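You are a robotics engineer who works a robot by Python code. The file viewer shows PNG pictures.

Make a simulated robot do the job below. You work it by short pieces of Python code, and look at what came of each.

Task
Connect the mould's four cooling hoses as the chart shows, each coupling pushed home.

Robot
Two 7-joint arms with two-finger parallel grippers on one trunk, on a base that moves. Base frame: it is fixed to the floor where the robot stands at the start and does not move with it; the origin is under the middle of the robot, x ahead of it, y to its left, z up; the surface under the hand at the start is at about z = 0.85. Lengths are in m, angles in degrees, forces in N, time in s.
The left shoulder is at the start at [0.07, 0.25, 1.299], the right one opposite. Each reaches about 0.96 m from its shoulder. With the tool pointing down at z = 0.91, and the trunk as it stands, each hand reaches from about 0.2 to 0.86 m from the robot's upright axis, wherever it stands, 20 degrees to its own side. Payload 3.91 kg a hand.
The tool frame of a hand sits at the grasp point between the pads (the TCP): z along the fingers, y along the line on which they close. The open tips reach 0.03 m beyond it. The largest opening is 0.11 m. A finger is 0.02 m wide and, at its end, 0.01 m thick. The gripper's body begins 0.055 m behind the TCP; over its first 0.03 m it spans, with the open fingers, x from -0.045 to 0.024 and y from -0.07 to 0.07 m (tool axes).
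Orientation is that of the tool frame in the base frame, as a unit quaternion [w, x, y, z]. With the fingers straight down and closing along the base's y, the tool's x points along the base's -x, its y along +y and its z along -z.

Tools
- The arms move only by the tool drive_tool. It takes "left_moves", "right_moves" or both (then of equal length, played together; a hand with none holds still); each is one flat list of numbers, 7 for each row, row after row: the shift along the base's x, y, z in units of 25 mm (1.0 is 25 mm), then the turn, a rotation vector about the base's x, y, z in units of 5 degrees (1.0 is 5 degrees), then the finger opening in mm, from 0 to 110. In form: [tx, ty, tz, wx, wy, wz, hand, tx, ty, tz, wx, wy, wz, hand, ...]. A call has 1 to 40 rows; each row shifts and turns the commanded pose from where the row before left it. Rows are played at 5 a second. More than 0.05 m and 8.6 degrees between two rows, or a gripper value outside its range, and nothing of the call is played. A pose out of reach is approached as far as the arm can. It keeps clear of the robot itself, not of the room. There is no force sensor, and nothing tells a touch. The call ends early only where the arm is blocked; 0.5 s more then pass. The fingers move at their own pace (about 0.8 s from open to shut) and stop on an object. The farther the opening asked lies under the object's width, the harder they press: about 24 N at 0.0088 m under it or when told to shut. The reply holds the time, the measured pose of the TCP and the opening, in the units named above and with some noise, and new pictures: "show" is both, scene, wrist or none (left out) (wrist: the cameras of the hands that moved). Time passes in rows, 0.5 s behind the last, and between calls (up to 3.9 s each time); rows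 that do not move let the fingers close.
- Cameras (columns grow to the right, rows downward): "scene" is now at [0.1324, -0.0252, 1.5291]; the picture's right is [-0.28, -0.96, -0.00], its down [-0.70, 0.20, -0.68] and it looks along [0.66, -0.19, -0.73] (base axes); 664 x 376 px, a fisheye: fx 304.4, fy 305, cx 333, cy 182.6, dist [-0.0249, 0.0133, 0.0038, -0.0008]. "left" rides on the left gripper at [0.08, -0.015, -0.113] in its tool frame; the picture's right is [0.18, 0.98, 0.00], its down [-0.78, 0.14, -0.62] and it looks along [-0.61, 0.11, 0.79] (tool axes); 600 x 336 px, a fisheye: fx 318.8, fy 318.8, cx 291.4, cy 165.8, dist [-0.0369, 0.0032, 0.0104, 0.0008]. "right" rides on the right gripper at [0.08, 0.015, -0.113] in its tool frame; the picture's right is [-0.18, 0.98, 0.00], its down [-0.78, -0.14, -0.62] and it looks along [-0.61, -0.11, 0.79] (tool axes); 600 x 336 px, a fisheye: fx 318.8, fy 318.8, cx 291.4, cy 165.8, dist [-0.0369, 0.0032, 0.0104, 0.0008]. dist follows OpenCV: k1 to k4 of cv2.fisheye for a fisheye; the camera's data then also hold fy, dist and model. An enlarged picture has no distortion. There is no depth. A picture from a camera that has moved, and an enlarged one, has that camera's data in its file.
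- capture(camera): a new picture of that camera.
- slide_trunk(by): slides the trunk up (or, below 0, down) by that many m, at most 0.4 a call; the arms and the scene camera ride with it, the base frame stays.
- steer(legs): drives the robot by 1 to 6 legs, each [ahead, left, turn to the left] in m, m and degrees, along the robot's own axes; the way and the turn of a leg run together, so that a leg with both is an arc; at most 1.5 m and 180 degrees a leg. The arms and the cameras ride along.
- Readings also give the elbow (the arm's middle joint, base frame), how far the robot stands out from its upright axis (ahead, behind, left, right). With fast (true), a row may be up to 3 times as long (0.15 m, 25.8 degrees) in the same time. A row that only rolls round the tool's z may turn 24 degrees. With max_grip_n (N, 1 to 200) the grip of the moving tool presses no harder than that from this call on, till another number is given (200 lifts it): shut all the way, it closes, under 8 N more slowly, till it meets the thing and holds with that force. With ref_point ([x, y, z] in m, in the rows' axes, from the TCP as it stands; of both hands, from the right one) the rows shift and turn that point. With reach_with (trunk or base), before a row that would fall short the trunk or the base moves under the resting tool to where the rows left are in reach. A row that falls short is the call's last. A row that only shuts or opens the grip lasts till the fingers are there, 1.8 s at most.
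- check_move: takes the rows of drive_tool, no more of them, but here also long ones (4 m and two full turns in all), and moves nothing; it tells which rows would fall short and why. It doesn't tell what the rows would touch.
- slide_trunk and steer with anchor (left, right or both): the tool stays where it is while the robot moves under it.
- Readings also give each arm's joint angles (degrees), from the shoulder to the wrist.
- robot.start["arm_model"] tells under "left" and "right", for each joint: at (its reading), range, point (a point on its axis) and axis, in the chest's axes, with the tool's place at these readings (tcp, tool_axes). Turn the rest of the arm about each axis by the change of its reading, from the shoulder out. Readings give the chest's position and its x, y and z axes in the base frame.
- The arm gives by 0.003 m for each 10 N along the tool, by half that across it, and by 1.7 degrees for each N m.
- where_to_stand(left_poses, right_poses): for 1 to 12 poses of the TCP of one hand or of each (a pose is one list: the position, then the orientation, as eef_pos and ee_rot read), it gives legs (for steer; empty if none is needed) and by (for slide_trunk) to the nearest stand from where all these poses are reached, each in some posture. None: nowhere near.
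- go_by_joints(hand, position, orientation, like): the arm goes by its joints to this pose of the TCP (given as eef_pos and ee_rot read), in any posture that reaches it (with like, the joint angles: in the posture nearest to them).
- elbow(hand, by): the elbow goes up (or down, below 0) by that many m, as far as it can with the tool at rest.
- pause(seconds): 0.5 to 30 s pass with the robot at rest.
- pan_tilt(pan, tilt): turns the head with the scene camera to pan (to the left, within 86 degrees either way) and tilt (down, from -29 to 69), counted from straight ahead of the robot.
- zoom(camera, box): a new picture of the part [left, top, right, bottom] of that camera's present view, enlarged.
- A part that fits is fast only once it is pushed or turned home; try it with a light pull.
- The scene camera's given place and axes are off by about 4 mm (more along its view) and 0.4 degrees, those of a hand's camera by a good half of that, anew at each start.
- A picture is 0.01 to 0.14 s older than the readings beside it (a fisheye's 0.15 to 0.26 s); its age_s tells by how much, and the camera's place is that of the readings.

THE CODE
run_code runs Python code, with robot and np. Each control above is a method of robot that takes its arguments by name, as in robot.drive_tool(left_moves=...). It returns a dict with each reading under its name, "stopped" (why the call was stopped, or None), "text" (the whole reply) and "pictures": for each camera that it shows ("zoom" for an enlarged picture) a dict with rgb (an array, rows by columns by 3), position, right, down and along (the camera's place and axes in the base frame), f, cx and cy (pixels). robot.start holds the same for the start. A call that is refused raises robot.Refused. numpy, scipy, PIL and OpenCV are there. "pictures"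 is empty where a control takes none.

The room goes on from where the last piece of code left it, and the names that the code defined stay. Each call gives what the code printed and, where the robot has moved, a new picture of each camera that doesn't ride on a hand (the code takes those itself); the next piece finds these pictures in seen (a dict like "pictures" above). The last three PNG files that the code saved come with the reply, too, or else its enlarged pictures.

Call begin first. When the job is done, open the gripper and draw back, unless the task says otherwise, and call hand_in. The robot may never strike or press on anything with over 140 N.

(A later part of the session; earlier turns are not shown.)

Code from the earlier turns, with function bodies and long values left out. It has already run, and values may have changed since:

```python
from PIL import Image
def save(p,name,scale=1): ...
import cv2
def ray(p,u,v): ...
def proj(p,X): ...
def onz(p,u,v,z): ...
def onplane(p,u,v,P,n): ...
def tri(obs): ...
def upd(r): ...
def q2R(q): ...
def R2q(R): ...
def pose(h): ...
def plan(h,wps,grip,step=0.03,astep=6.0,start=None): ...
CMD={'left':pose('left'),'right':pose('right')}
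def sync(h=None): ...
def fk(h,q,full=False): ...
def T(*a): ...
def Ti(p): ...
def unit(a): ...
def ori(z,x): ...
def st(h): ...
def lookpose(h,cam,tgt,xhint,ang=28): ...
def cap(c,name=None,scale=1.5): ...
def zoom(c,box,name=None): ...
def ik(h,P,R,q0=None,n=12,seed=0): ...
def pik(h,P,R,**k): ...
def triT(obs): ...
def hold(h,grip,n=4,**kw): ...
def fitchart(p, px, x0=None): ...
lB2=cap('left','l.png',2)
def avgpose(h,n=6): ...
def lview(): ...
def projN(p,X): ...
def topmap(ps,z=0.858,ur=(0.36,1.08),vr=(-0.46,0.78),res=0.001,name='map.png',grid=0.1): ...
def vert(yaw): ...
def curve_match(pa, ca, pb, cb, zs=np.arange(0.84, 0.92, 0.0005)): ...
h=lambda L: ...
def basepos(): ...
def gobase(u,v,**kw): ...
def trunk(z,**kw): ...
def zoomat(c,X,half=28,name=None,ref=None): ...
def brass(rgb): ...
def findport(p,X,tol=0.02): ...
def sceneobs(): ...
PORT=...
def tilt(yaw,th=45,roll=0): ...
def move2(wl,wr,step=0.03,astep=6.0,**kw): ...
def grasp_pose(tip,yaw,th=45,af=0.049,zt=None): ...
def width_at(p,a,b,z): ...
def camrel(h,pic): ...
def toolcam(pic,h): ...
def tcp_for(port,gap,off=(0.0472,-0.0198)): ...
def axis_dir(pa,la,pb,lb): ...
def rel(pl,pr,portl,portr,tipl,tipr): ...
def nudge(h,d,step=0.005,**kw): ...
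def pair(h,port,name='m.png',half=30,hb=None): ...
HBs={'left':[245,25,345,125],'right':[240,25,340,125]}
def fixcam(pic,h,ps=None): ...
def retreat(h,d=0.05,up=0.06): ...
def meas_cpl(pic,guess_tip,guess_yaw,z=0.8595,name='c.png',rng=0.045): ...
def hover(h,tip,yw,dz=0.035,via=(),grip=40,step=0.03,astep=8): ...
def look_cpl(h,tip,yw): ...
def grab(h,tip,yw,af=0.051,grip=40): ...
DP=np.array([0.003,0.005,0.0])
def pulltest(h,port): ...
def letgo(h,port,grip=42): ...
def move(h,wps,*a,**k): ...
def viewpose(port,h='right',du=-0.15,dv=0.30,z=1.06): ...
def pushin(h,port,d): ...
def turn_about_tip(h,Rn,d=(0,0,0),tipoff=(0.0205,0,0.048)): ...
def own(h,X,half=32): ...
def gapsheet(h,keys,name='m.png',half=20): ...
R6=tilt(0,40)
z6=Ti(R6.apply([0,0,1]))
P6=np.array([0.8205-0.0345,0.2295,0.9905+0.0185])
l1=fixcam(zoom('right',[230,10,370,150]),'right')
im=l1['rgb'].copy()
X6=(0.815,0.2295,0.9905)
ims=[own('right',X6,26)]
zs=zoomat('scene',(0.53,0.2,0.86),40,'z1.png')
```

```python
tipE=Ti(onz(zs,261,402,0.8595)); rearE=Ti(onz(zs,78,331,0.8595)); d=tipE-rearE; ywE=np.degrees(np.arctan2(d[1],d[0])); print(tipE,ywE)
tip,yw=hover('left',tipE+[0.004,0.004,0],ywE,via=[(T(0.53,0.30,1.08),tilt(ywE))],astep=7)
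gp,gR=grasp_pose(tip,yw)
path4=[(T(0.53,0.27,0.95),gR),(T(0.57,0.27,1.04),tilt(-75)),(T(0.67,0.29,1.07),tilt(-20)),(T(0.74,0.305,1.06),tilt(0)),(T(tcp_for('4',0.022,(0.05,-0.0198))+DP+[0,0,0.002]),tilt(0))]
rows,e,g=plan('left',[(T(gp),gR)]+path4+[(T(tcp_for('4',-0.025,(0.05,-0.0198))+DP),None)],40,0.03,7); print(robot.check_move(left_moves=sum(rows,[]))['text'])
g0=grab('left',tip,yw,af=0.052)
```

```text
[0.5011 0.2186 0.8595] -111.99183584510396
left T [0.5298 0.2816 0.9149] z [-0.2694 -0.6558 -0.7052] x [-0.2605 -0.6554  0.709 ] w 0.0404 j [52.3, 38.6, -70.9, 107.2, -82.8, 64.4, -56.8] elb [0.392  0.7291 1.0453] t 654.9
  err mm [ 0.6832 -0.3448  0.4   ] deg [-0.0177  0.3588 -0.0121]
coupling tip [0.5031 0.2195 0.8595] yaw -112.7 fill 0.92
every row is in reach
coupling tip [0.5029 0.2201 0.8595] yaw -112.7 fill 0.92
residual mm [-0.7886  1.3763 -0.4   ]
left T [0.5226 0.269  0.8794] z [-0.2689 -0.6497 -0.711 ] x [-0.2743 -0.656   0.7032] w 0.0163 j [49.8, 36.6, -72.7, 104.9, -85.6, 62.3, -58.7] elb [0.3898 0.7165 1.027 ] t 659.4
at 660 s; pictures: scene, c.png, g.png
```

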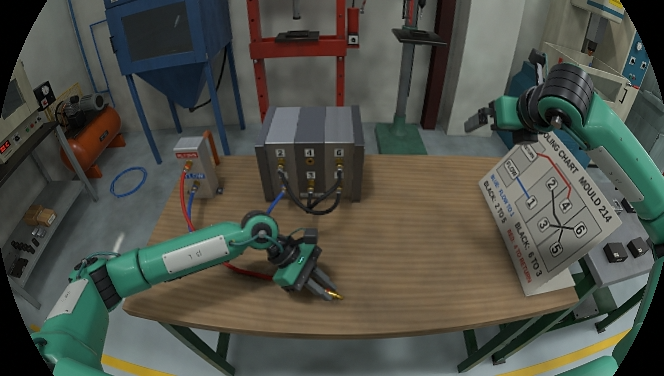

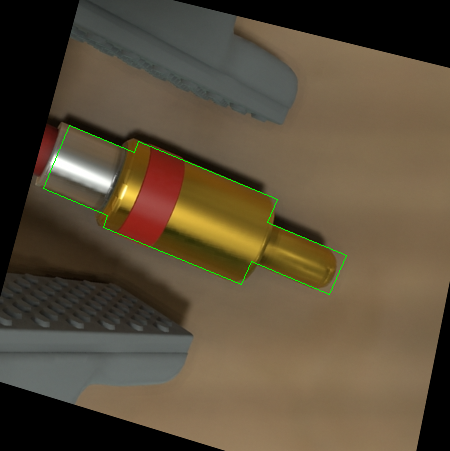

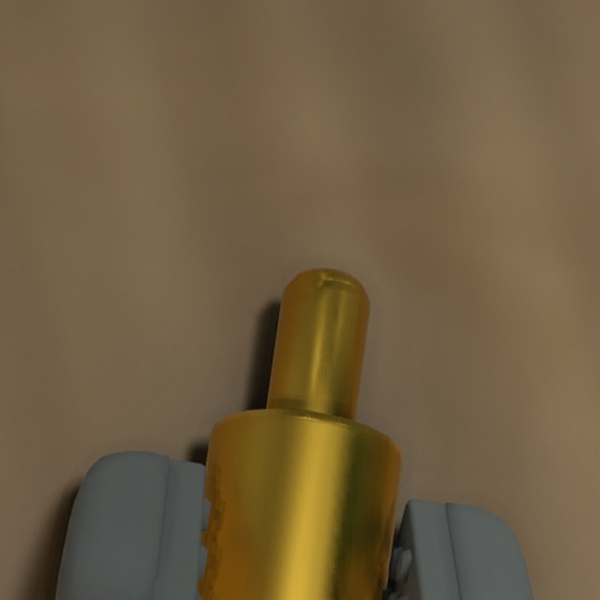

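```python
move('left',[(CMD['left'][0]+[0,0,0.015],None)]+path4,step=0.015,astep=5)
P,R=viewpose('4','right',du=-0.15,dv=0.27,z=1.16); print(Ti(P))
move('right',[(T(0.68,0.02,1.18),tilt(40,62)),(P,R)],grip=110,step=0.03,astep=7)
move('left',[(T(tcp_for('4',0.011,(0.051,-0.0198))+DP+[0,0,0.002]),None)],step=0.005)
A,B=pair('left','4',half=36)
```

```text
left T [0.7481 0.3034 1.0121] z [ 0.7059  0.0039 -0.7083] x [0.7083 0.0014 0.7059] w 0.0163 j [61.8, 23.6, -67.7, 101.1, -155.7, 86.0, 65.8] elb [0.4654 0.635  1.0677] t 666.9
  err mm [ 0.144  -1.6029  0.8   ] deg [0.1045 0.0954 0.2152]
[0.7032 0.1214 1.0613]
right T [0.7043 0.1229 1.0604] z [ 0.4166  0.8952 -0.1581] x [-0.0446  0.1938  0.98  ] w 0.1098 j [46.0, 47.2, -52.1, 103.2, -66.9, 27.0, -57.6] elb [ 0.3465 -0.2907  1.0469] t 670.1
  err mm [ 1.0394  1.5094 -0.9459] deg [ 0.2761 -0.2202 -0.2453]
left T [0.759  0.3034 1.0117] z [ 0.7046  0.0036 -0.7096] x [0.7096 0.0015 0.7046] w 0.0163 j [62.3, 23.0, -67.5, 99.2, -155.4, 85.0, 64.9] elb [0.4684 0.63   1.0666] t 670.8
  err mm [ 0.9518 -1.564   0.4   ] deg [0.0839 0.1993 0.2067]
at 671 s; pictures: scene, m.png
```

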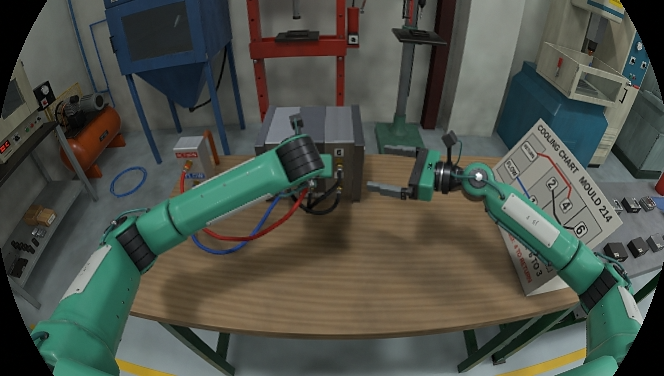

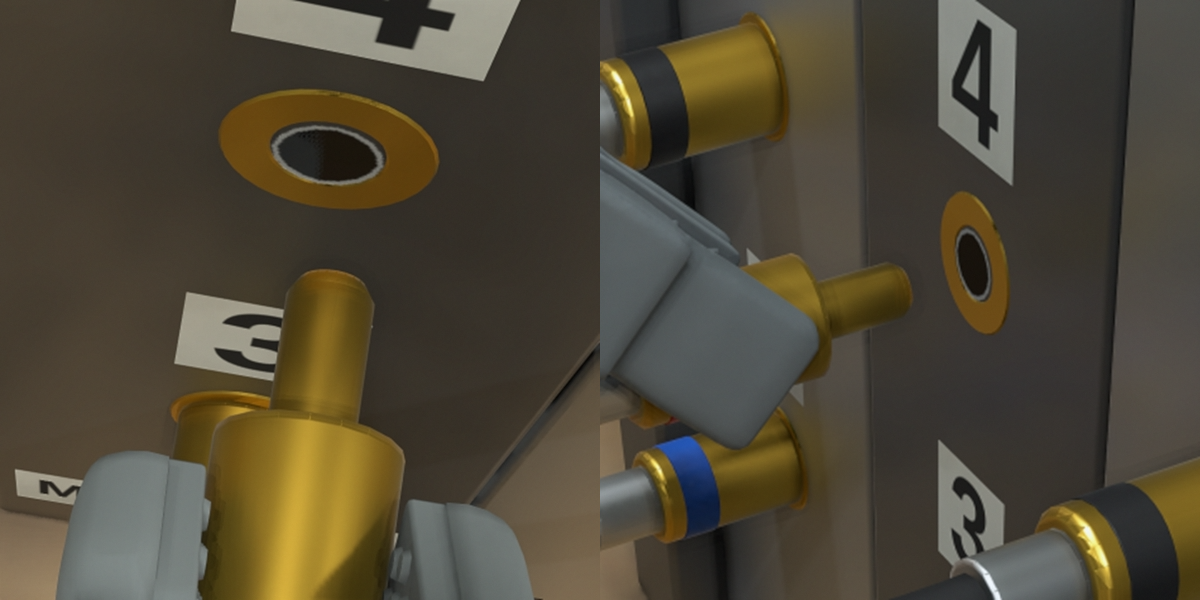

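```python
d=rel(A,B,(329,152),(374,263),(332,281),(305,288))
print(axis_dir(A,[(331,300),(299,560)],B,[(305,288),(5,378)]))
nudge('left',[d[0]*1000-3,d[1]*1000*0.7,d[2]*1000*0.9],step=0.002)
A,B=pair('left','4',half=36)
```

```text
port [0.8213 0.3052 0.9905] 2.5 tip [0.8084 0.3032 0.9908] 1.9 port-tip mm [12.9497  1.9994 -0.3142]
(array([ 1.    ,  0.0083, -0.0003]), 'yaw', np.float64(0.47), 'pitch up', np.float64(-0.02))
left T [0.7676 0.3054 1.0111] z [ 0.7062  0.0021 -0.708 ] x [0.708  0.0021 0.7062] w 0.0163 j [62.5, 22.9, -67.3, 97.6, -155.1, 83.8, 64.1] elb [0.4677 0.6301 1.0687] t 673.0
  err mm [-0.3861 -1.0201  0.0828] deg [0.0007 0.0748 0.1722]
at 674 s; pictures: scene, m.png
```

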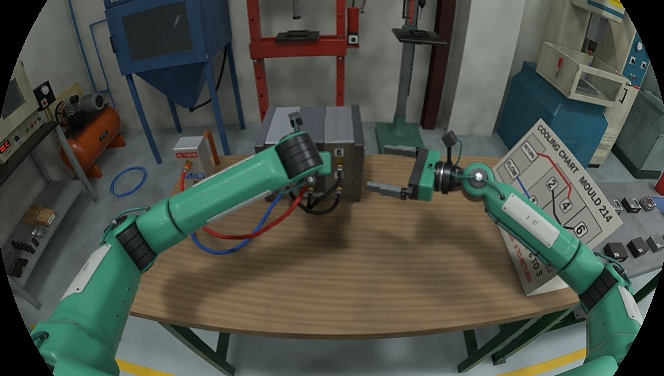

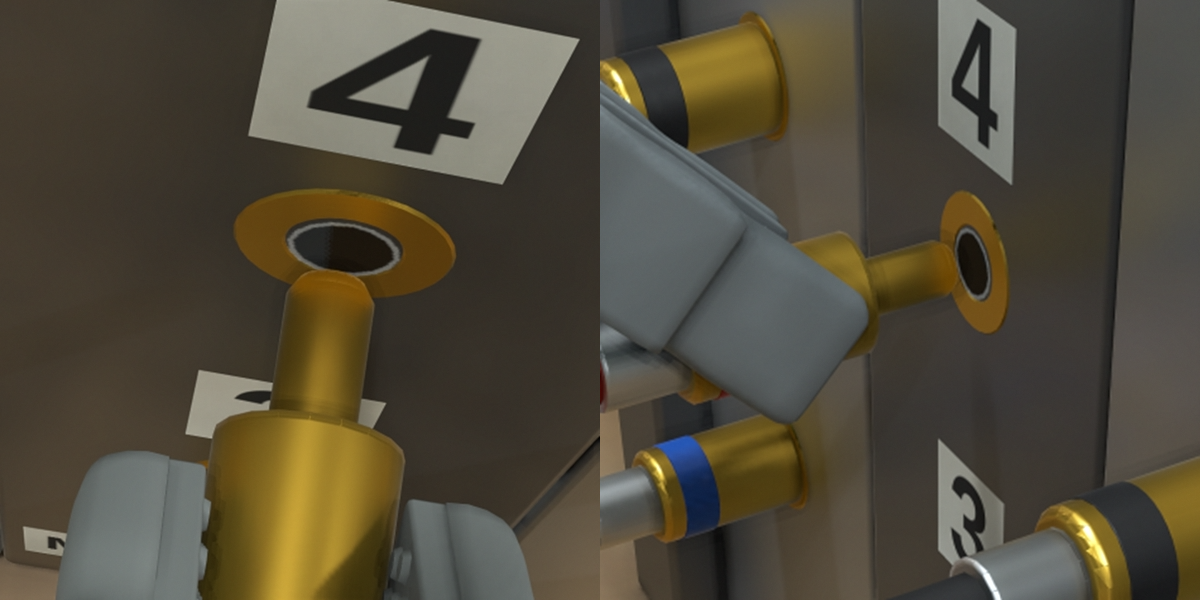

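```python
d=rel(A,B,(345,246),(374,263),(332,281),(349,265))
nudge('left',[d[0]*1000-1,d[1]*1000*0.7,d[2]*1000*0.7],step=0.002,quiet=True)
ims=[]
def ownH(h): upd(robot.pause(seconds=0.5)); return zoom(h,HBs[h])['rgb'][200:560,120:520]
nudge('left',[7.5,0,0],step=0.002); ims.append(ownH('left'))
if abs(Ti(pose('left')[0]-CMD['left'][0])[0])<0.0038:
    nudge('left',[6,0,0],step=0.0015); ims.append(ownH('left'))
    nudge('left',[3.5,0,0],step=0.001); ims.append(ownH('left'))
    nudge('left',[-8,0,0],step=0.002); ims.append(ownH('left'))
Image.fromarray(np.hstack(ims)).save('m1.png')
```

```text
port [0.8205 0.3042 0.9909] 1.8 tip [0.8166 0.305  0.9912] 1.7 port-tip mm [ 3.8456 -0.8295 -0.3098]
left T [0.7767 0.3063 1.0111] z [ 0.7032  0.0025 -0.7109] x [ 0.7109 -0.0001  0.7032] w 0.0163 j [62.9, 22.4, -67.2, 95.8, -154.7, 82.8, 63.3] elb [0.4708 0.6251 1.0715] t 675.4
  err mm [-1.5683  0.4337  0.2996] deg [0.1063 0.3118 0.0943]
left T [0.7806 0.3057 1.0105] z [ 0.7003 -0.0007 -0.7139] x [ 0.7139 -0.0006  0.7003] w 0.0163 j [63.2, 22.0, -67.1, 94.5, -154.3, 82.3, 62.6] elb [0.4739 0.6271 1.0742] t 676.9
  err mm [-3.6618 -0.113  -0.3004] deg [-0.0045  0.5502 -0.049 ]
left T [0.7835 0.3044 1.0096] z [ 0.6976  0.0079 -0.7164] x [0.7165 0.0006 0.6976] w 0.0163 j [63.4, 21.7, -67.0, 93.8, -154.0, 82.4, 62.5] elb [0.4723 0.6237 1.0741] t 678.4
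  err mm [-4.3415 -1.4343 -1.2004] deg [0.2956 0.7626 0.3428]
left T [0.7836 0.3056 1.0114] z [ 0.7078  0.0049 -0.7064] x [0.7064 0.0027 0.7078] w 0.0163 j [63.1, 22.1, -67.1, 94.9, -154.9, 82.4, 63.1] elb [0.4746 0.6254 1.0732] t 679.9
  err mm [ 3.7919 -0.1884  0.5996] deg [ 0.0908 -0.06    0.3071]
at 680 s; pictures: scene, m1.png
```

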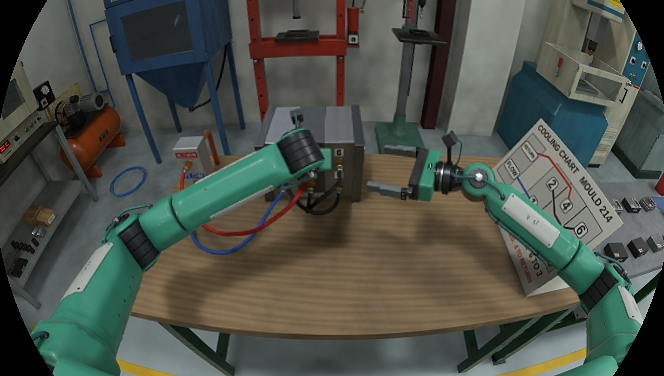

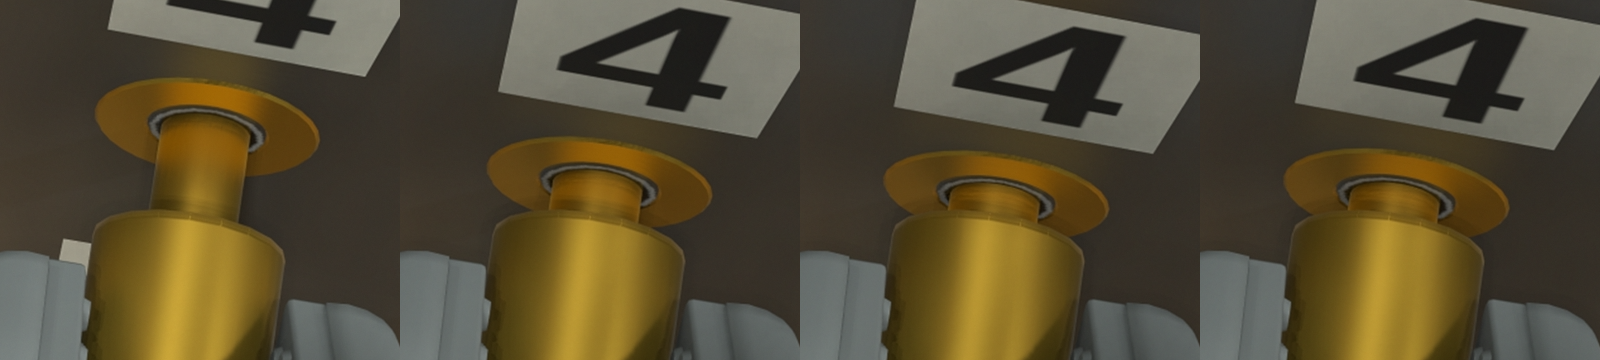

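```python
nudge('left',[-8,0,0],step=0.0015); a=ownH('left')
nudge('left',[-14,0,0],step=0.002); b=ownH('left')
Image.fromarray(np.hstack([a,b])).save('m1.png')
tc=toolcam(lB2,'left')
for uv in [(190,375),(975,468),(130,487),(1016,572)]: print(onplane(tc,uv[0]/2,uv[1]/2,[0,0,-0.055],np.array([0,0,1.])),onplane(tc,uv[0]/2,uv[1]/2,[0.024,0,0],np.array([1.,0,0])))
r1=cap('right','r.png',2)
```

```text
left T [0.7745 0.306  1.0105] z [ 0.7046  0.0036 -0.7096] x [0.7096 0.0015 0.7046] w 0.0163 j [62.7, 22.6, -67.2, 96.5, -155.0, 83.2, 63.6] elb [0.473  0.629  1.0726] t 681.9
  err mm [ 2.6695  0.1461 -0.3004] deg [0.0839 0.1993 0.2067]
left T [0.7576 0.3045 1.01  ] z [ 0.7046  0.0036 -0.7096] x [0.7096 0.0015 0.7046] w 0.0163 j [62.0, 23.3, -67.3, 99.4, -155.5, 84.9, 64.8] elb [0.467  0.6329 1.0679] t 684.1
  err mm [-0.1566 -1.3033 -0.8004] deg [0.0839 0.1993 0.2067]
[ 0.0175 -0.0614 -0.055 ] [ 0.024  -0.0566 -0.061 ]
[ 0.018   0.0647 -0.055 ] [ 0.024   0.057  -0.0606]
[-0.0181 -0.0871 -0.055 ] [ 0.024  -0.0562 -0.0799]
[-0.0192  0.1104 -0.055 ] [ 0.024   0.0558 -0.0803]
at 685 s; pictures: scene, m1.png, r.png
```

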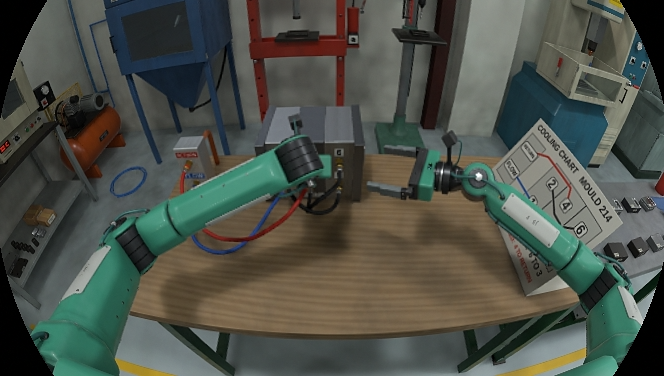

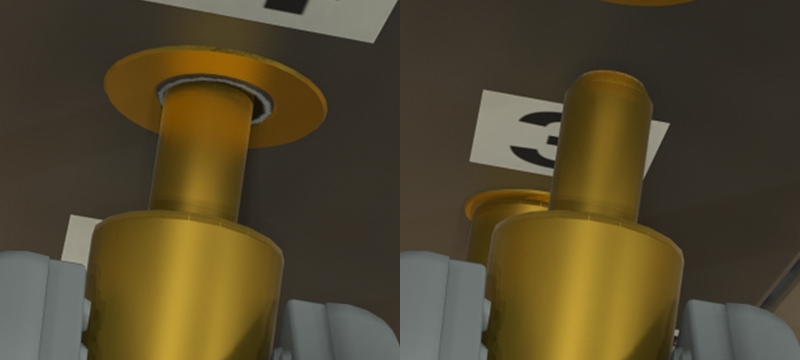

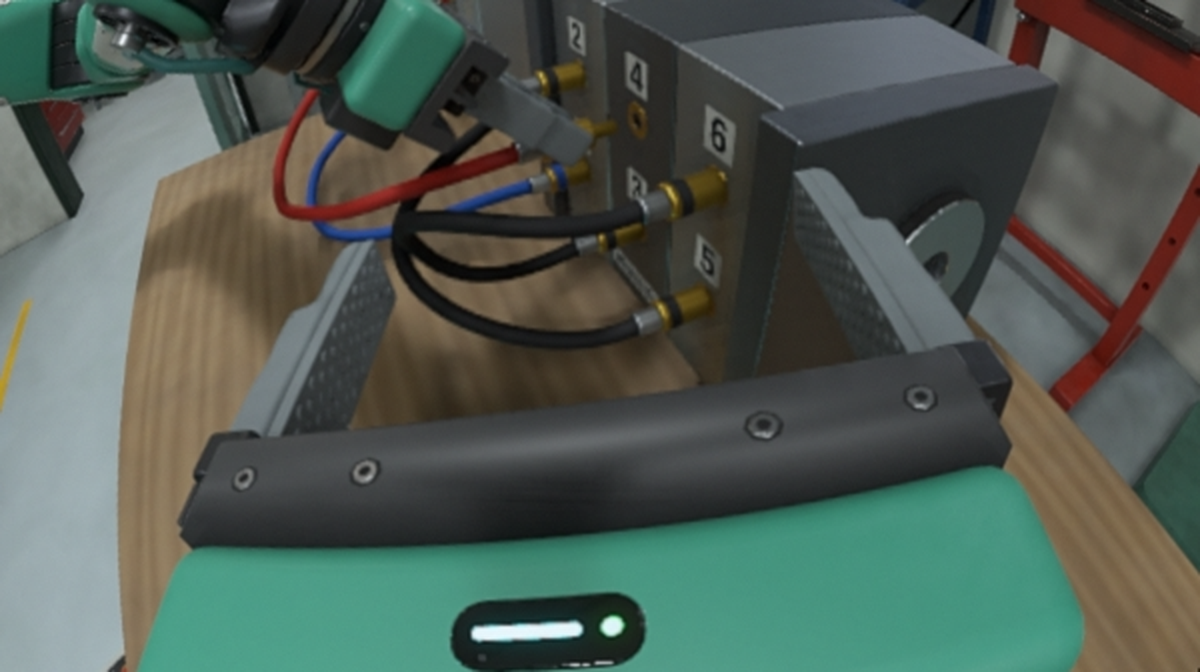

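```python
move('left',[(T(0.735,0.31,1.03),None),(T(0.72,0.33,1.08),None),(T(0.70,0.43,1.10),None)],step=0.012,quiet=True)
move('right',[(CMD['right'][0]+T(0,-0.09,0.0),None)],step=0.03,quiet=True)
gobase(0.06,0.32); st('left'); st('right')
R5=tilt(0,30,roll=63); up5=np.array([0,-np.sin(np.radians(63)),np.cos(np.radians(63))])
P5=np.array([0.8205-0.0325,0.2295,0.9158])+0.0175*up5; z5=Ti(R5.apply([0,0,1]))
move('right',[(T(P5-z5*0.12),R5)],grip=38,step=0.02,quiet=True)
move('right',[(T(P5-z5*0.05),R5)],step=0.01)
def marks(h,port,name='r.png'):
    upd(robot.pause(seconds=0.6)); l1=fixcam(cap(h),h); im=cv2.resize(l1['rgb'],None,fx=2,fy=2,interpolation=cv2.INTER_CUBIC)
    for du in (0,-0.031,-0.045):
        q=proj(l1,T(PORT[port]+[0.0035+du,0.0048,0.001]))*2+0.5; cv2.drawMarker(im,(int(q[0]),int(q[1])),(0,255,0),cv2.MARKER_CROSS,14,1)
    Image.fromarray(im).save(name)
marks('right','5')
```

```text
base (array([0.062 , 0.3184]), 0.10000000000000142) [0.713, 0.29, 0.584, 0.649]
left T [0.7013 0.5023 1.1009] z [ 0.7046  0.0036 -0.7096] x [0.7096 0.0015 0.7046] w 0.0163 j [63.7, 41.5, -58.1, 117.3, -143.0, 90.2, 60.4] elb [0.4149 0.8202 1.1118] t 691.8
right T [0.7041 0.1042 1.0587] z [ 0.415   0.8956 -0.16  ] x [-0.0447  0.1957  0.9796] w 0.1098 j [37.7, 53.0, -40.4, 100.1, -54.5, 37.0, -70.8] elb [ 0.2987 -0.2464  1.0492] t 691.8
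right T [0.7637 0.1733 0.9439] z [ 0.5033  0.7701 -0.392 ] x [ 0.8641 -0.4472  0.2309] w 0.0375 j [62.3, 46.4, -82.0, 89.6, -62.6, 16.1, 25.0] elb [ 0.3888 -0.2128  1.1073] t 697.1
  err mm [ 0.6951 -1.9768  0.4968] deg [-0.0643 -0.2279 -0.128 ]
at 698 s; pictures: scene, r.png
```

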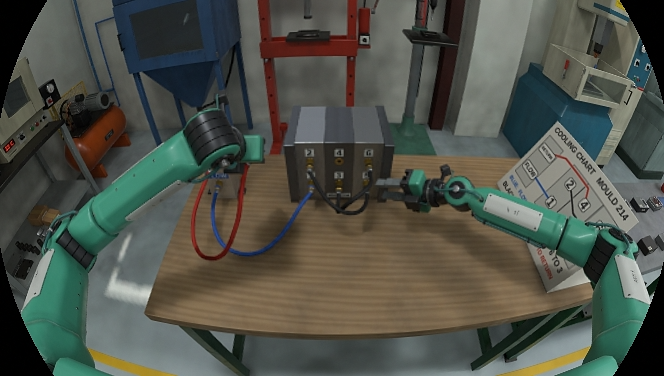

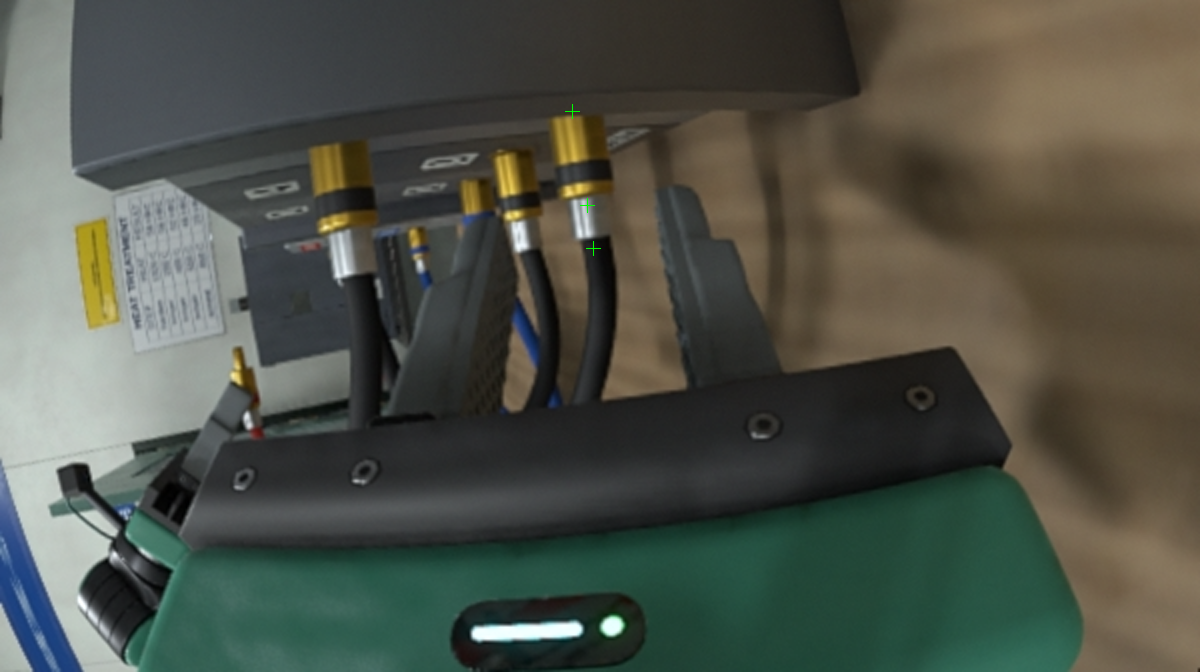

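```python
move('right',[(T(P5),R5)],step=0.008)
hold('right',0,5)
lag=Ti(CMD['right'][0]-pose('right')[0])[0]*1000
nudge('right',[11-np.clip(lag,-1.5,1.5),0,0],step=0.0015); upd(robot.pause(seconds=0.5))
nudge('right',[-10,0,0],step=0.002)
hold('right',38,4)
move('right',[(T(P5-z5*0.12),R5)],step=0.012,quiet=True)
move('right',[(T(0.72,0.10,1.10),tilt(0,35,roll=25)),(T(0.76,0.305,1.11),tilt(0,25)),(T(0.778,0.315,1.10),None)],grip=110,step=0.025,quiet=True)
upd(robot.pause(seconds=0.6)); ref=gapsheet('right','246135'); save(ref,'r.png',1.6)
```

```text
right T [0.7869 0.2127 0.9235] z [ 0.5033  0.7701 -0.392 ] x [ 0.8641 -0.4472  0.2309] w 0.0375 j [62.2, 39.3, -82.8, 83.0, -63.2, 15.1, 24.7] elb [ 0.4186 -0.1716  1.0905] t 699.5
  err mm [-1.1071 -1.1839 -0.2448] deg [-0.0643 -0.2279 -0.128 ]
right T [0.788  0.2138 0.9222] z [ 0.5027  0.7698 -0.3933] x [ 0.8645 -0.4478  0.2285] w 0.0165 j [62.2, 39.3, -82.8, 83.0, -63.2, 15.3, 24.7] elb [ 0.4186 -0.1716  1.0905] t 700.8
right T [0.7907 0.2141 0.9229] z [ 0.4868  0.7768 -0.3995] x [ 0.8735 -0.4346  0.2194] w 0.0165 j [61.3, 38.3, -80.6, 80.8, -61.7, 18.2, 22.3] elb [ 0.4216 -0.1672  1.085 ] t 702.8
  err mm [-8.2918  0.1621 -0.8448] deg [-0.1141  0.5563  0.6904]
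right T [0.7895 0.2154 0.9232] z [ 0.4976  0.7719 -0.3956] x [ 0.8674 -0.4445  0.2237] w 0.0165 j [62.2, 39.1, -82.5, 82.5, -63.0, 15.7, 24.5] elb [ 0.42   -0.1688  1.0896] t 704.5
  err mm [ 0.5033  1.503  -0.5448] deg [-0.0297  0.2328  0.0593]
right T [0.7887 0.2153 0.9224] z [ 0.5015  0.7682 -0.398 ] x [ 0.8651 -0.4484  0.2246] w 0.0378 j [62.4, 39.2, -82.8, 82.8, -63.1, 15.5, 24.9] elb [ 0.4196 -0.1726  1.0901] t 705.7
at 713 s; pictures: scene, m.png, r.png
```

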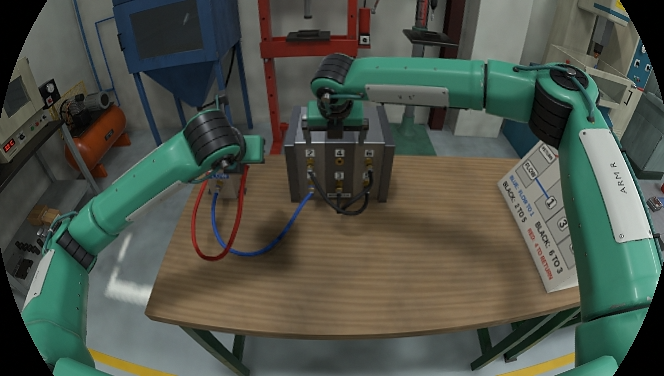

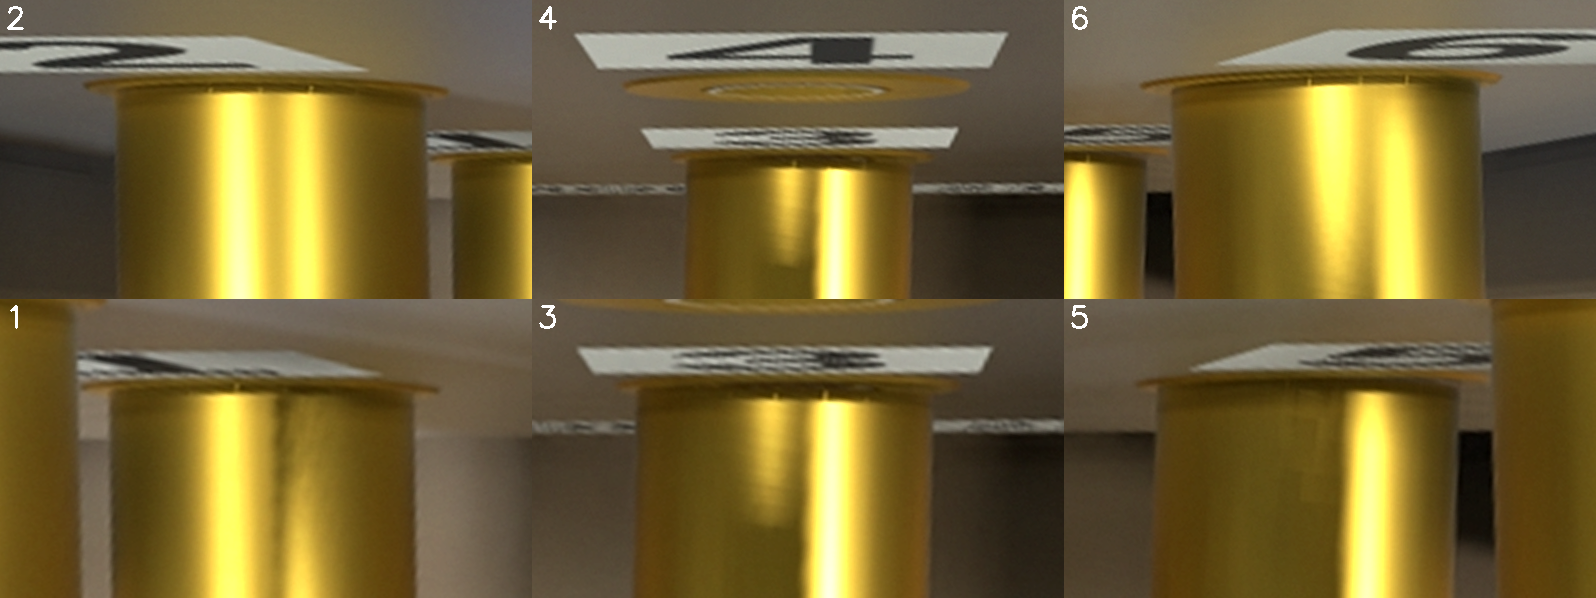

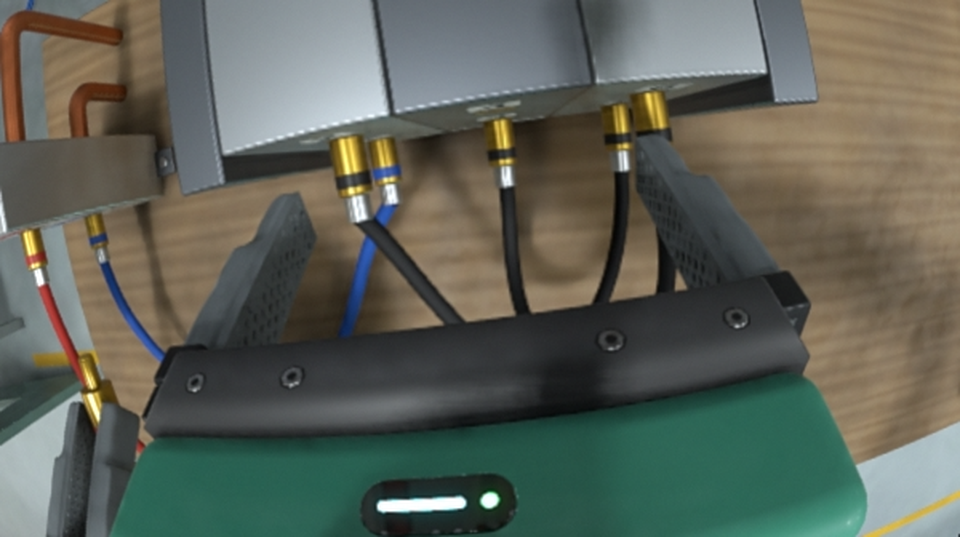

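```python
R3=tilt(0,36); P3=np.array([0.8205-0.0335,0.3048,0.9158+0.019])
move('right',[(T(0.775,0.305,1.09),R3)],grip=32,step=0.02,quiet=True)
move('right',[(T(P3+[-0.003,0,0.035]),R3)],step=0.012)
marks('right','3'); zoomat('scene',(0.76,0.305,0.97),45,'z1.png');
```

```text
right T [0.7859 0.3041 0.9692] z [ 0.5876  0.0015 -0.8091] x [0.8091 0.0028 0.5876] w 0.0319 j [96.3, 13.0, -116.0, 84.7, -121.0, 58.4, 87.7] elb [ 0.5279 -0.0061  1.272 ] t 717.2
  err mm [ 1.8533 -0.7203 -0.6   ] deg [-0.0262  0.0115  0.1789]
at 718 s; pictures: scene, r.png, z1.png
```

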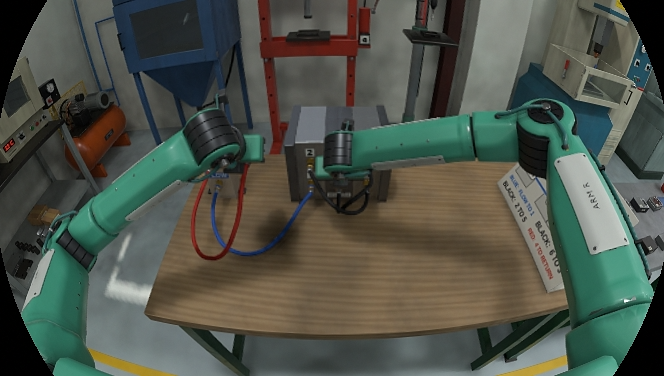

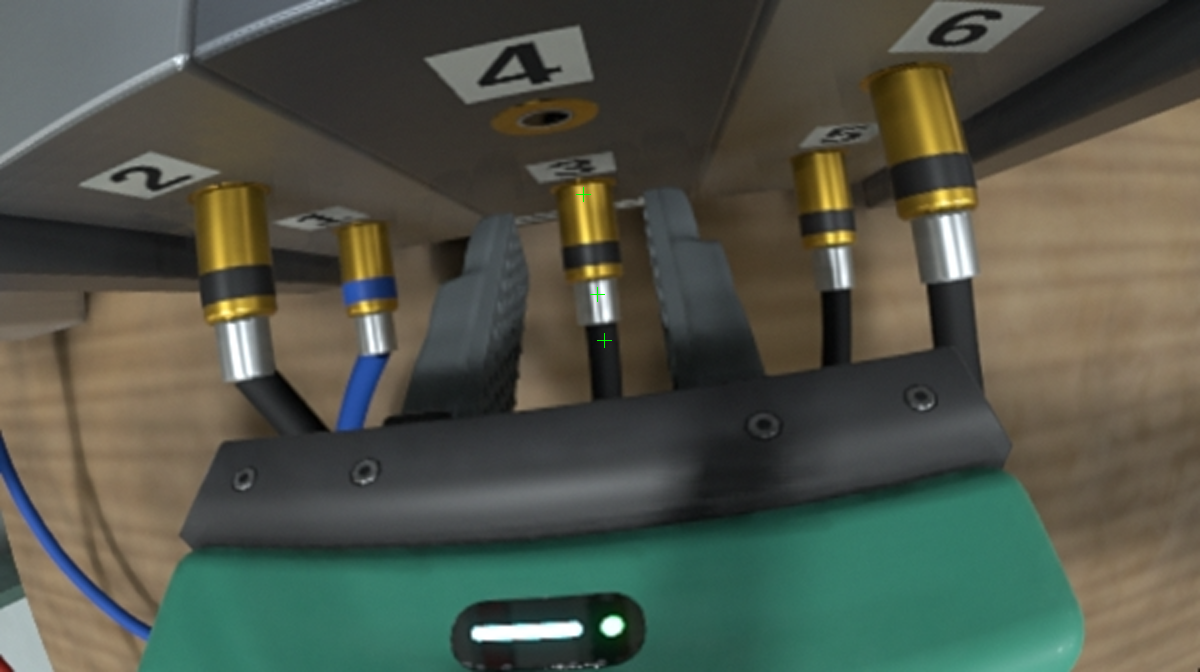

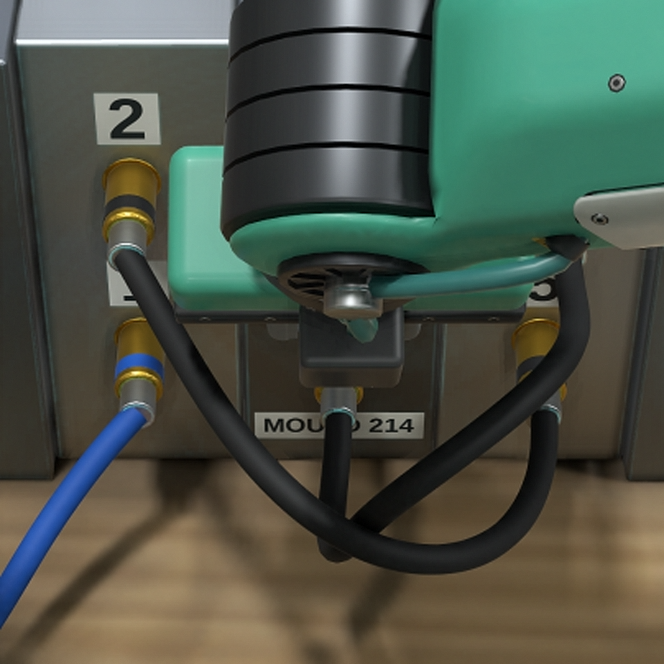

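```python
move('right',[(T(P3+[0.001,0,0]),R3)],step=0.005)
upd(robot.pause(seconds=0.4)); zoomat('scene',(0.76,0.305,0.97),45,'z1.png')
e=Ti(pose('right')[0]-CMD['right'][0])
if abs(e[2])<0.0045:
    hold('right',0,5)
    X3=(0.815,0.3048,0.9158); ims=[own('right',X3,26)]
    nudge('right',[11,0,0],step=0.0015); ims.append(own('right',X3,26))
    nudge('right',[-10,0,0],step=0.002)
    hold('right',32,4)
    Image.fromarray(np.hstack([i[:450] for i in ims])).save('m1.png')
move('right',[(CMD['right'][0]+T(-0.004,0,0.01),None),(T(0.78,0.305,1.04),None)],step=0.008,quiet=True)
move('right',[(T(0.775,0.305,1.09),None),(T(0.778,0.315,1.10),tilt(0,25))],step=0.02,quiet=True); hold('right',110,4)
upd(robot.pause(seconds=0.6)); ref=gapsheet('right','246135')
```

```text
right T [0.7885 0.3026 0.9341] z [ 0.5838  0.0032 -0.8119] x [ 0.8119 -0.0019  0.5838] w 0.0319 j [93.4, 11.9, -117.7, 82.1, -123.1, 56.0, 88.9] elb [ 0.526  -0.0014  1.2531] t 719.7
  err mm [ 0.5271 -2.2105 -0.7   ] deg [0.2147 0.2817 0.0207]
Traceback (most recent call last):
  File "code113", line 3, in <module>
    upd(robot.pause(seconds=0.4)); zoomat('scene',(0.76,0.305,0.97),45,'z1.png')
        ~~~~~~~~~~~^^^^^^^^^^^^^
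Refused: 0.4 is not a number from 0.5 to 30
at 720 s; pictures: scene
```

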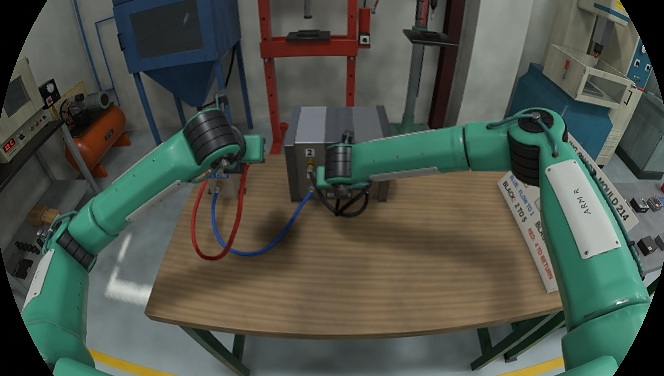

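```python
upd(robot.pause(seconds=0.5)); zoomat('scene',(0.76,0.305,0.97),45,'z1.png')
hold('right',0,5)
X3=(0.815,0.3048,0.9158); ims=[own('right',X3,26)]
nudge('right',[11,0,0],step=0.0015); ims.append(own('right',X3,26))
nudge('right',[-10,0,0],step=0.002)
hold('right',32,4)
Image.fromarray(np.hstack([i[:450] for i in ims])).save('m1.png')
move('right',[(CMD['right'][0]+T(-0.004,0,0.01),None),(T(0.78,0.305,1.04),None)],step=0.008,quiet=True)
move('right',[(T(0.775,0.305,1.09),None),(T(0.778,0.315,1.10),tilt(0,25))],step=0.02,quiet=True); hold('right',110,4)
upd(robot.pause(seconds=0.6)); ref=gapsheet('right','246135')
```

```text
right T [0.7885 0.3041 0.9335] z [ 0.5878  0.0087 -0.8089] x [ 0.809  -0.0016  0.5878] w 0.0167 j [93.3, 12.0, -117.7, 82.3, -123.7, 55.8, 89.5] elb [ 0.526  -0.0014  1.2531] t 721.5
right T [0.7895 0.3055 0.9339] z [ 0.575   0.0004 -0.8181] x [ 0.8181 -0.0043  0.575 ] w 0.0168 j [92.9, 11.4, -117.3, 80.4, -121.8, 55.8, 87.4] elb [0.5301 0.0058 1.2478] t 723.9
  err mm [-9.5054  0.6798 -0.9   ] deg [ 0.1639  0.8991 -0.185 ]
right T [0.79   0.3054 0.9334] z [ 0.5867  0.0034 -0.8098] x [ 0.8098 -0.004   0.5867] w 0.0167 j [93.1, 11.8, -117.4, 81.7, -123.5, 56.1, 89.0] elb [0.5263 0.0031 1.2483] t 725.7
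  err mm [ 0.979   0.5557 -1.4   ] deg [ 0.2917  0.0747 -0.0723]
right T [0.7882 0.3062 0.9334] z [ 0.583  -0.0039 -0.8125] x [ 0.8125 -0.0037  0.583 ] w 0.0315 j [93.2, 11.6, -117.4, 81.6, -123.0, 56.5, 88.7] elb [0.5258 0.004  1.2518] t 726.9
right T [0.779  0.3138 1.0981] z [ 0.4204 -0.0026 -0.9074] x [ 0.9074 -0.0023  0.4204] w 0.1098 j [105.4, 12.8, -107.6, 80.4, -96.7, 69.3, 70.5] elb [ 0.515  -0.0058  1.3375] t 733.3
at 734 s; pictures: scene, z1.png, m1.png, m.png
```

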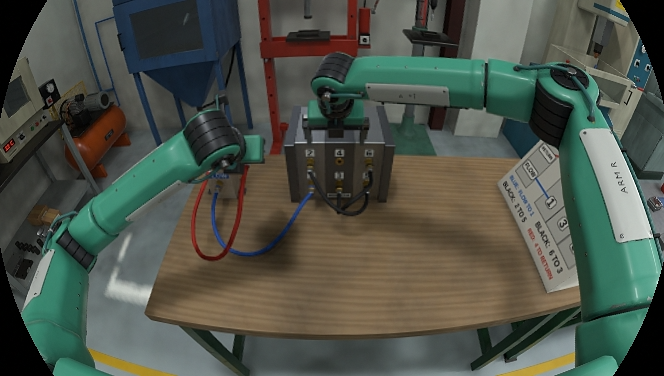

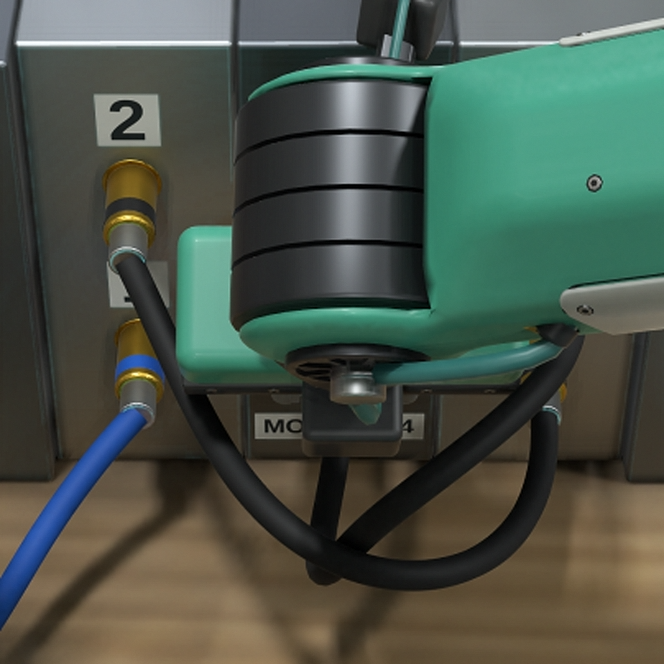

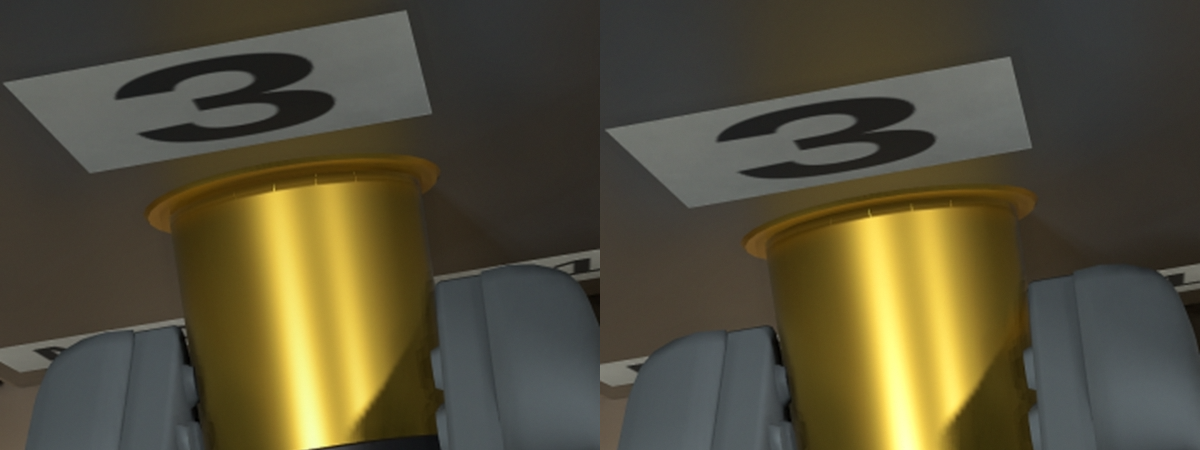

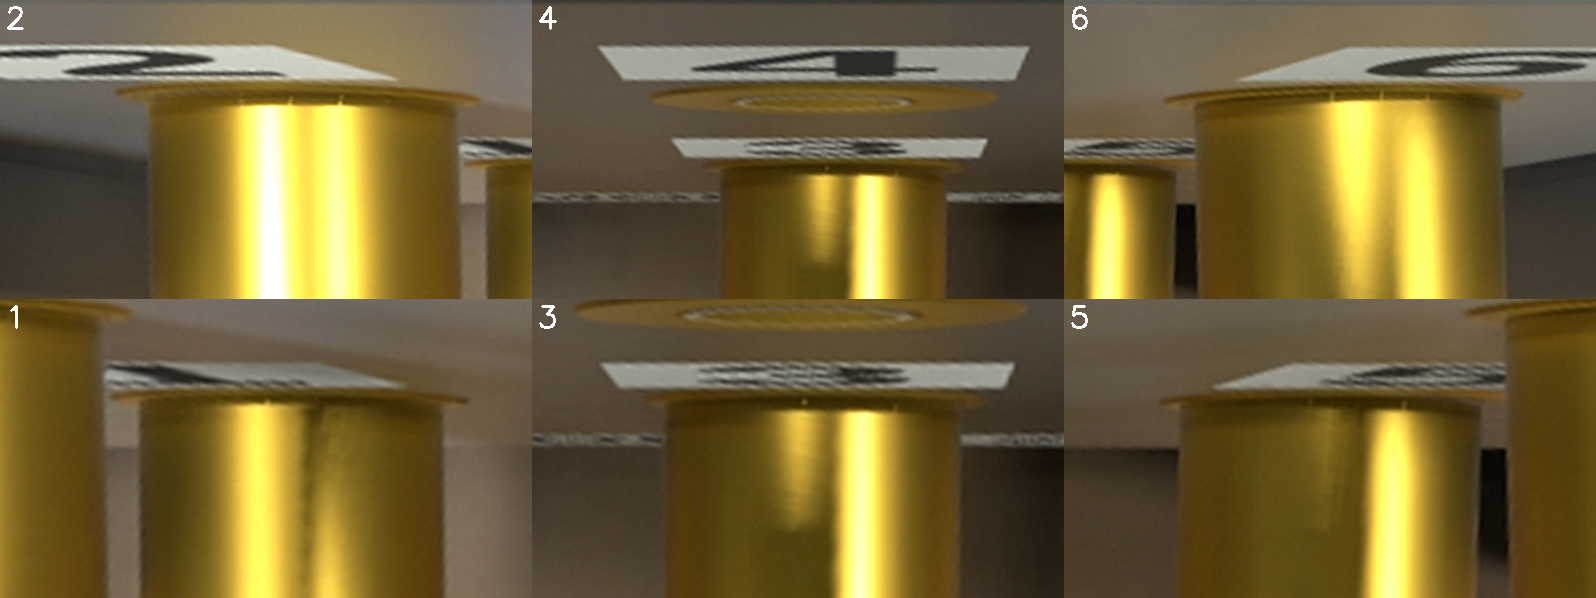

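```python
P,R=viewpose('4','right',du=-0.15,dv=0.27,z=1.16)
move('right',[(T(0.73,0.20,1.15),tilt(0,35)),(T(0.70,0.08,1.15),tilt(55,50)),(P,R)],grip=110,step=0.03,astep=7)
move('left',[(T(0.72,0.34,1.08),tilt(0)),(T(0.742,0.305,1.05),None),(T(tcp_for('4',0.022,(0.05,-0.0198))+DP+[0,0,0.002]),None)],step=0.012,quiet=True)
move('left',[(T(tcp_for('4',0.007,(0.051,-0.0198))+DP+[0,0.0005,0.0015]),None)],step=0.005)
A,B=pair('left','4',half=36)
```

```text
right T [0.7042 0.1232 1.0603] z [ 0.4106  0.8966 -0.1662] x [-0.0391  0.1995  0.9791] w 0.1098 j [56.9, 58.7, -67.9, 100.7, -31.6, 26.5, -86.0] elb [ 0.3236 -0.2642  1.1234] t 738.9
  err mm [ 0.9246  1.7866 -1.0459] deg [-0.0716  0.1618  0.072 ]
left T [0.7627 0.306  1.0101] z [ 0.7059  0.0039 -0.7083] x [0.7083 0.0014 0.7059] w 0.0163 j [68.3, 15.0, -75.8, 92.2, -153.8, 84.3, 71.9] elb [0.4977 0.6541 1.1032] t 744.9
  err mm [ 0.6725  0.4513 -0.7   ] deg [0.1045 0.0954 0.2152]
at 745 s; pictures: scene, m.png
```

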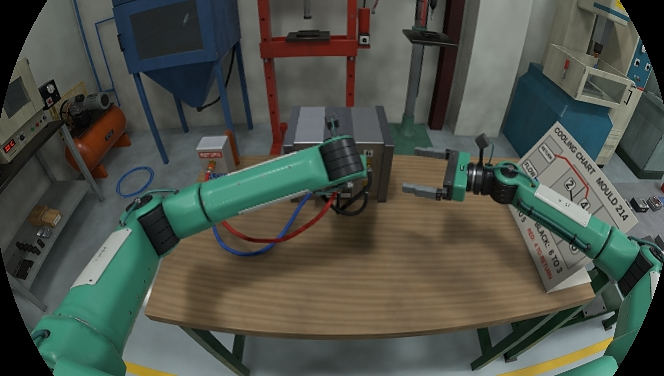

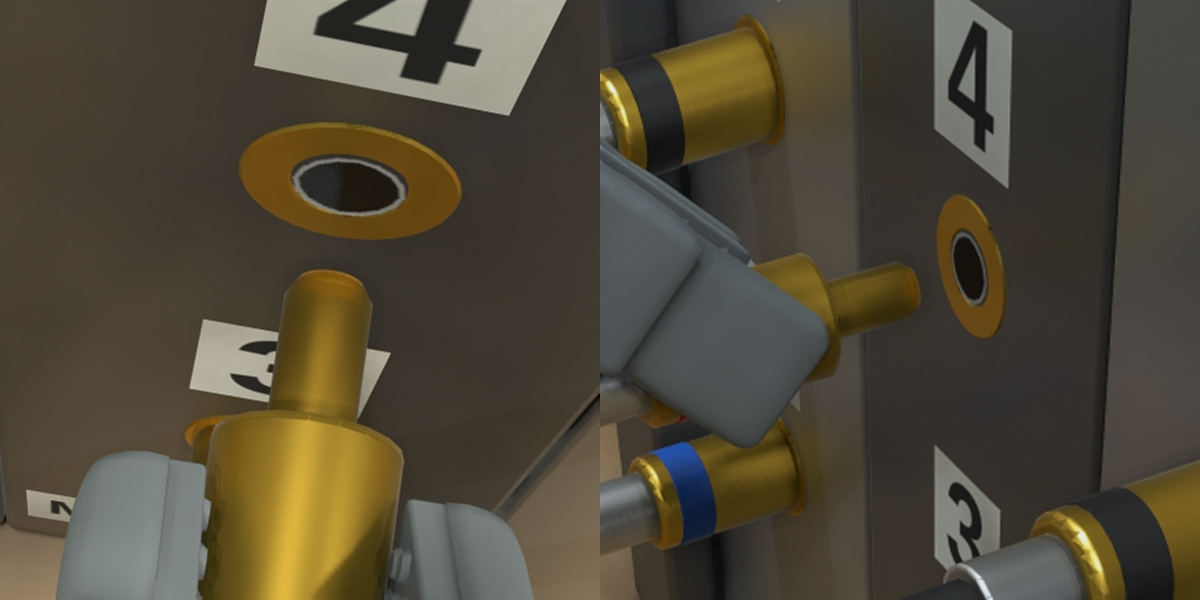

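```python
d=rel(A,B,(350,183),(370,267),(330,281),(313,286))
nudge('left',[d[0]*1000-3,d[1]*1000*0.7,d[2]*1000*0.8],step=0.002)
A,B=pair('left','4',half=36)
```

```text
port [0.8218 0.305  0.9897] 2.1 tip [0.8122 0.3055 0.9889] 1.5 port-tip mm [ 9.5945 -0.5318  0.823 ]
left T [0.7701 0.3068 1.0118] z [ 0.7058  0.0065 -0.7084] x [0.7084 0.0024 0.7058] w 0.0163 j [68.6, 14.8, -75.6, 90.9, -153.5, 83.6, 71.2] elb [0.496  0.6499 1.1005] t 746.5
  err mm [1.5336 1.6387 0.3416] deg [0.1653 0.1075 0.3621]
at 747 s; pictures: scene, m.png
```

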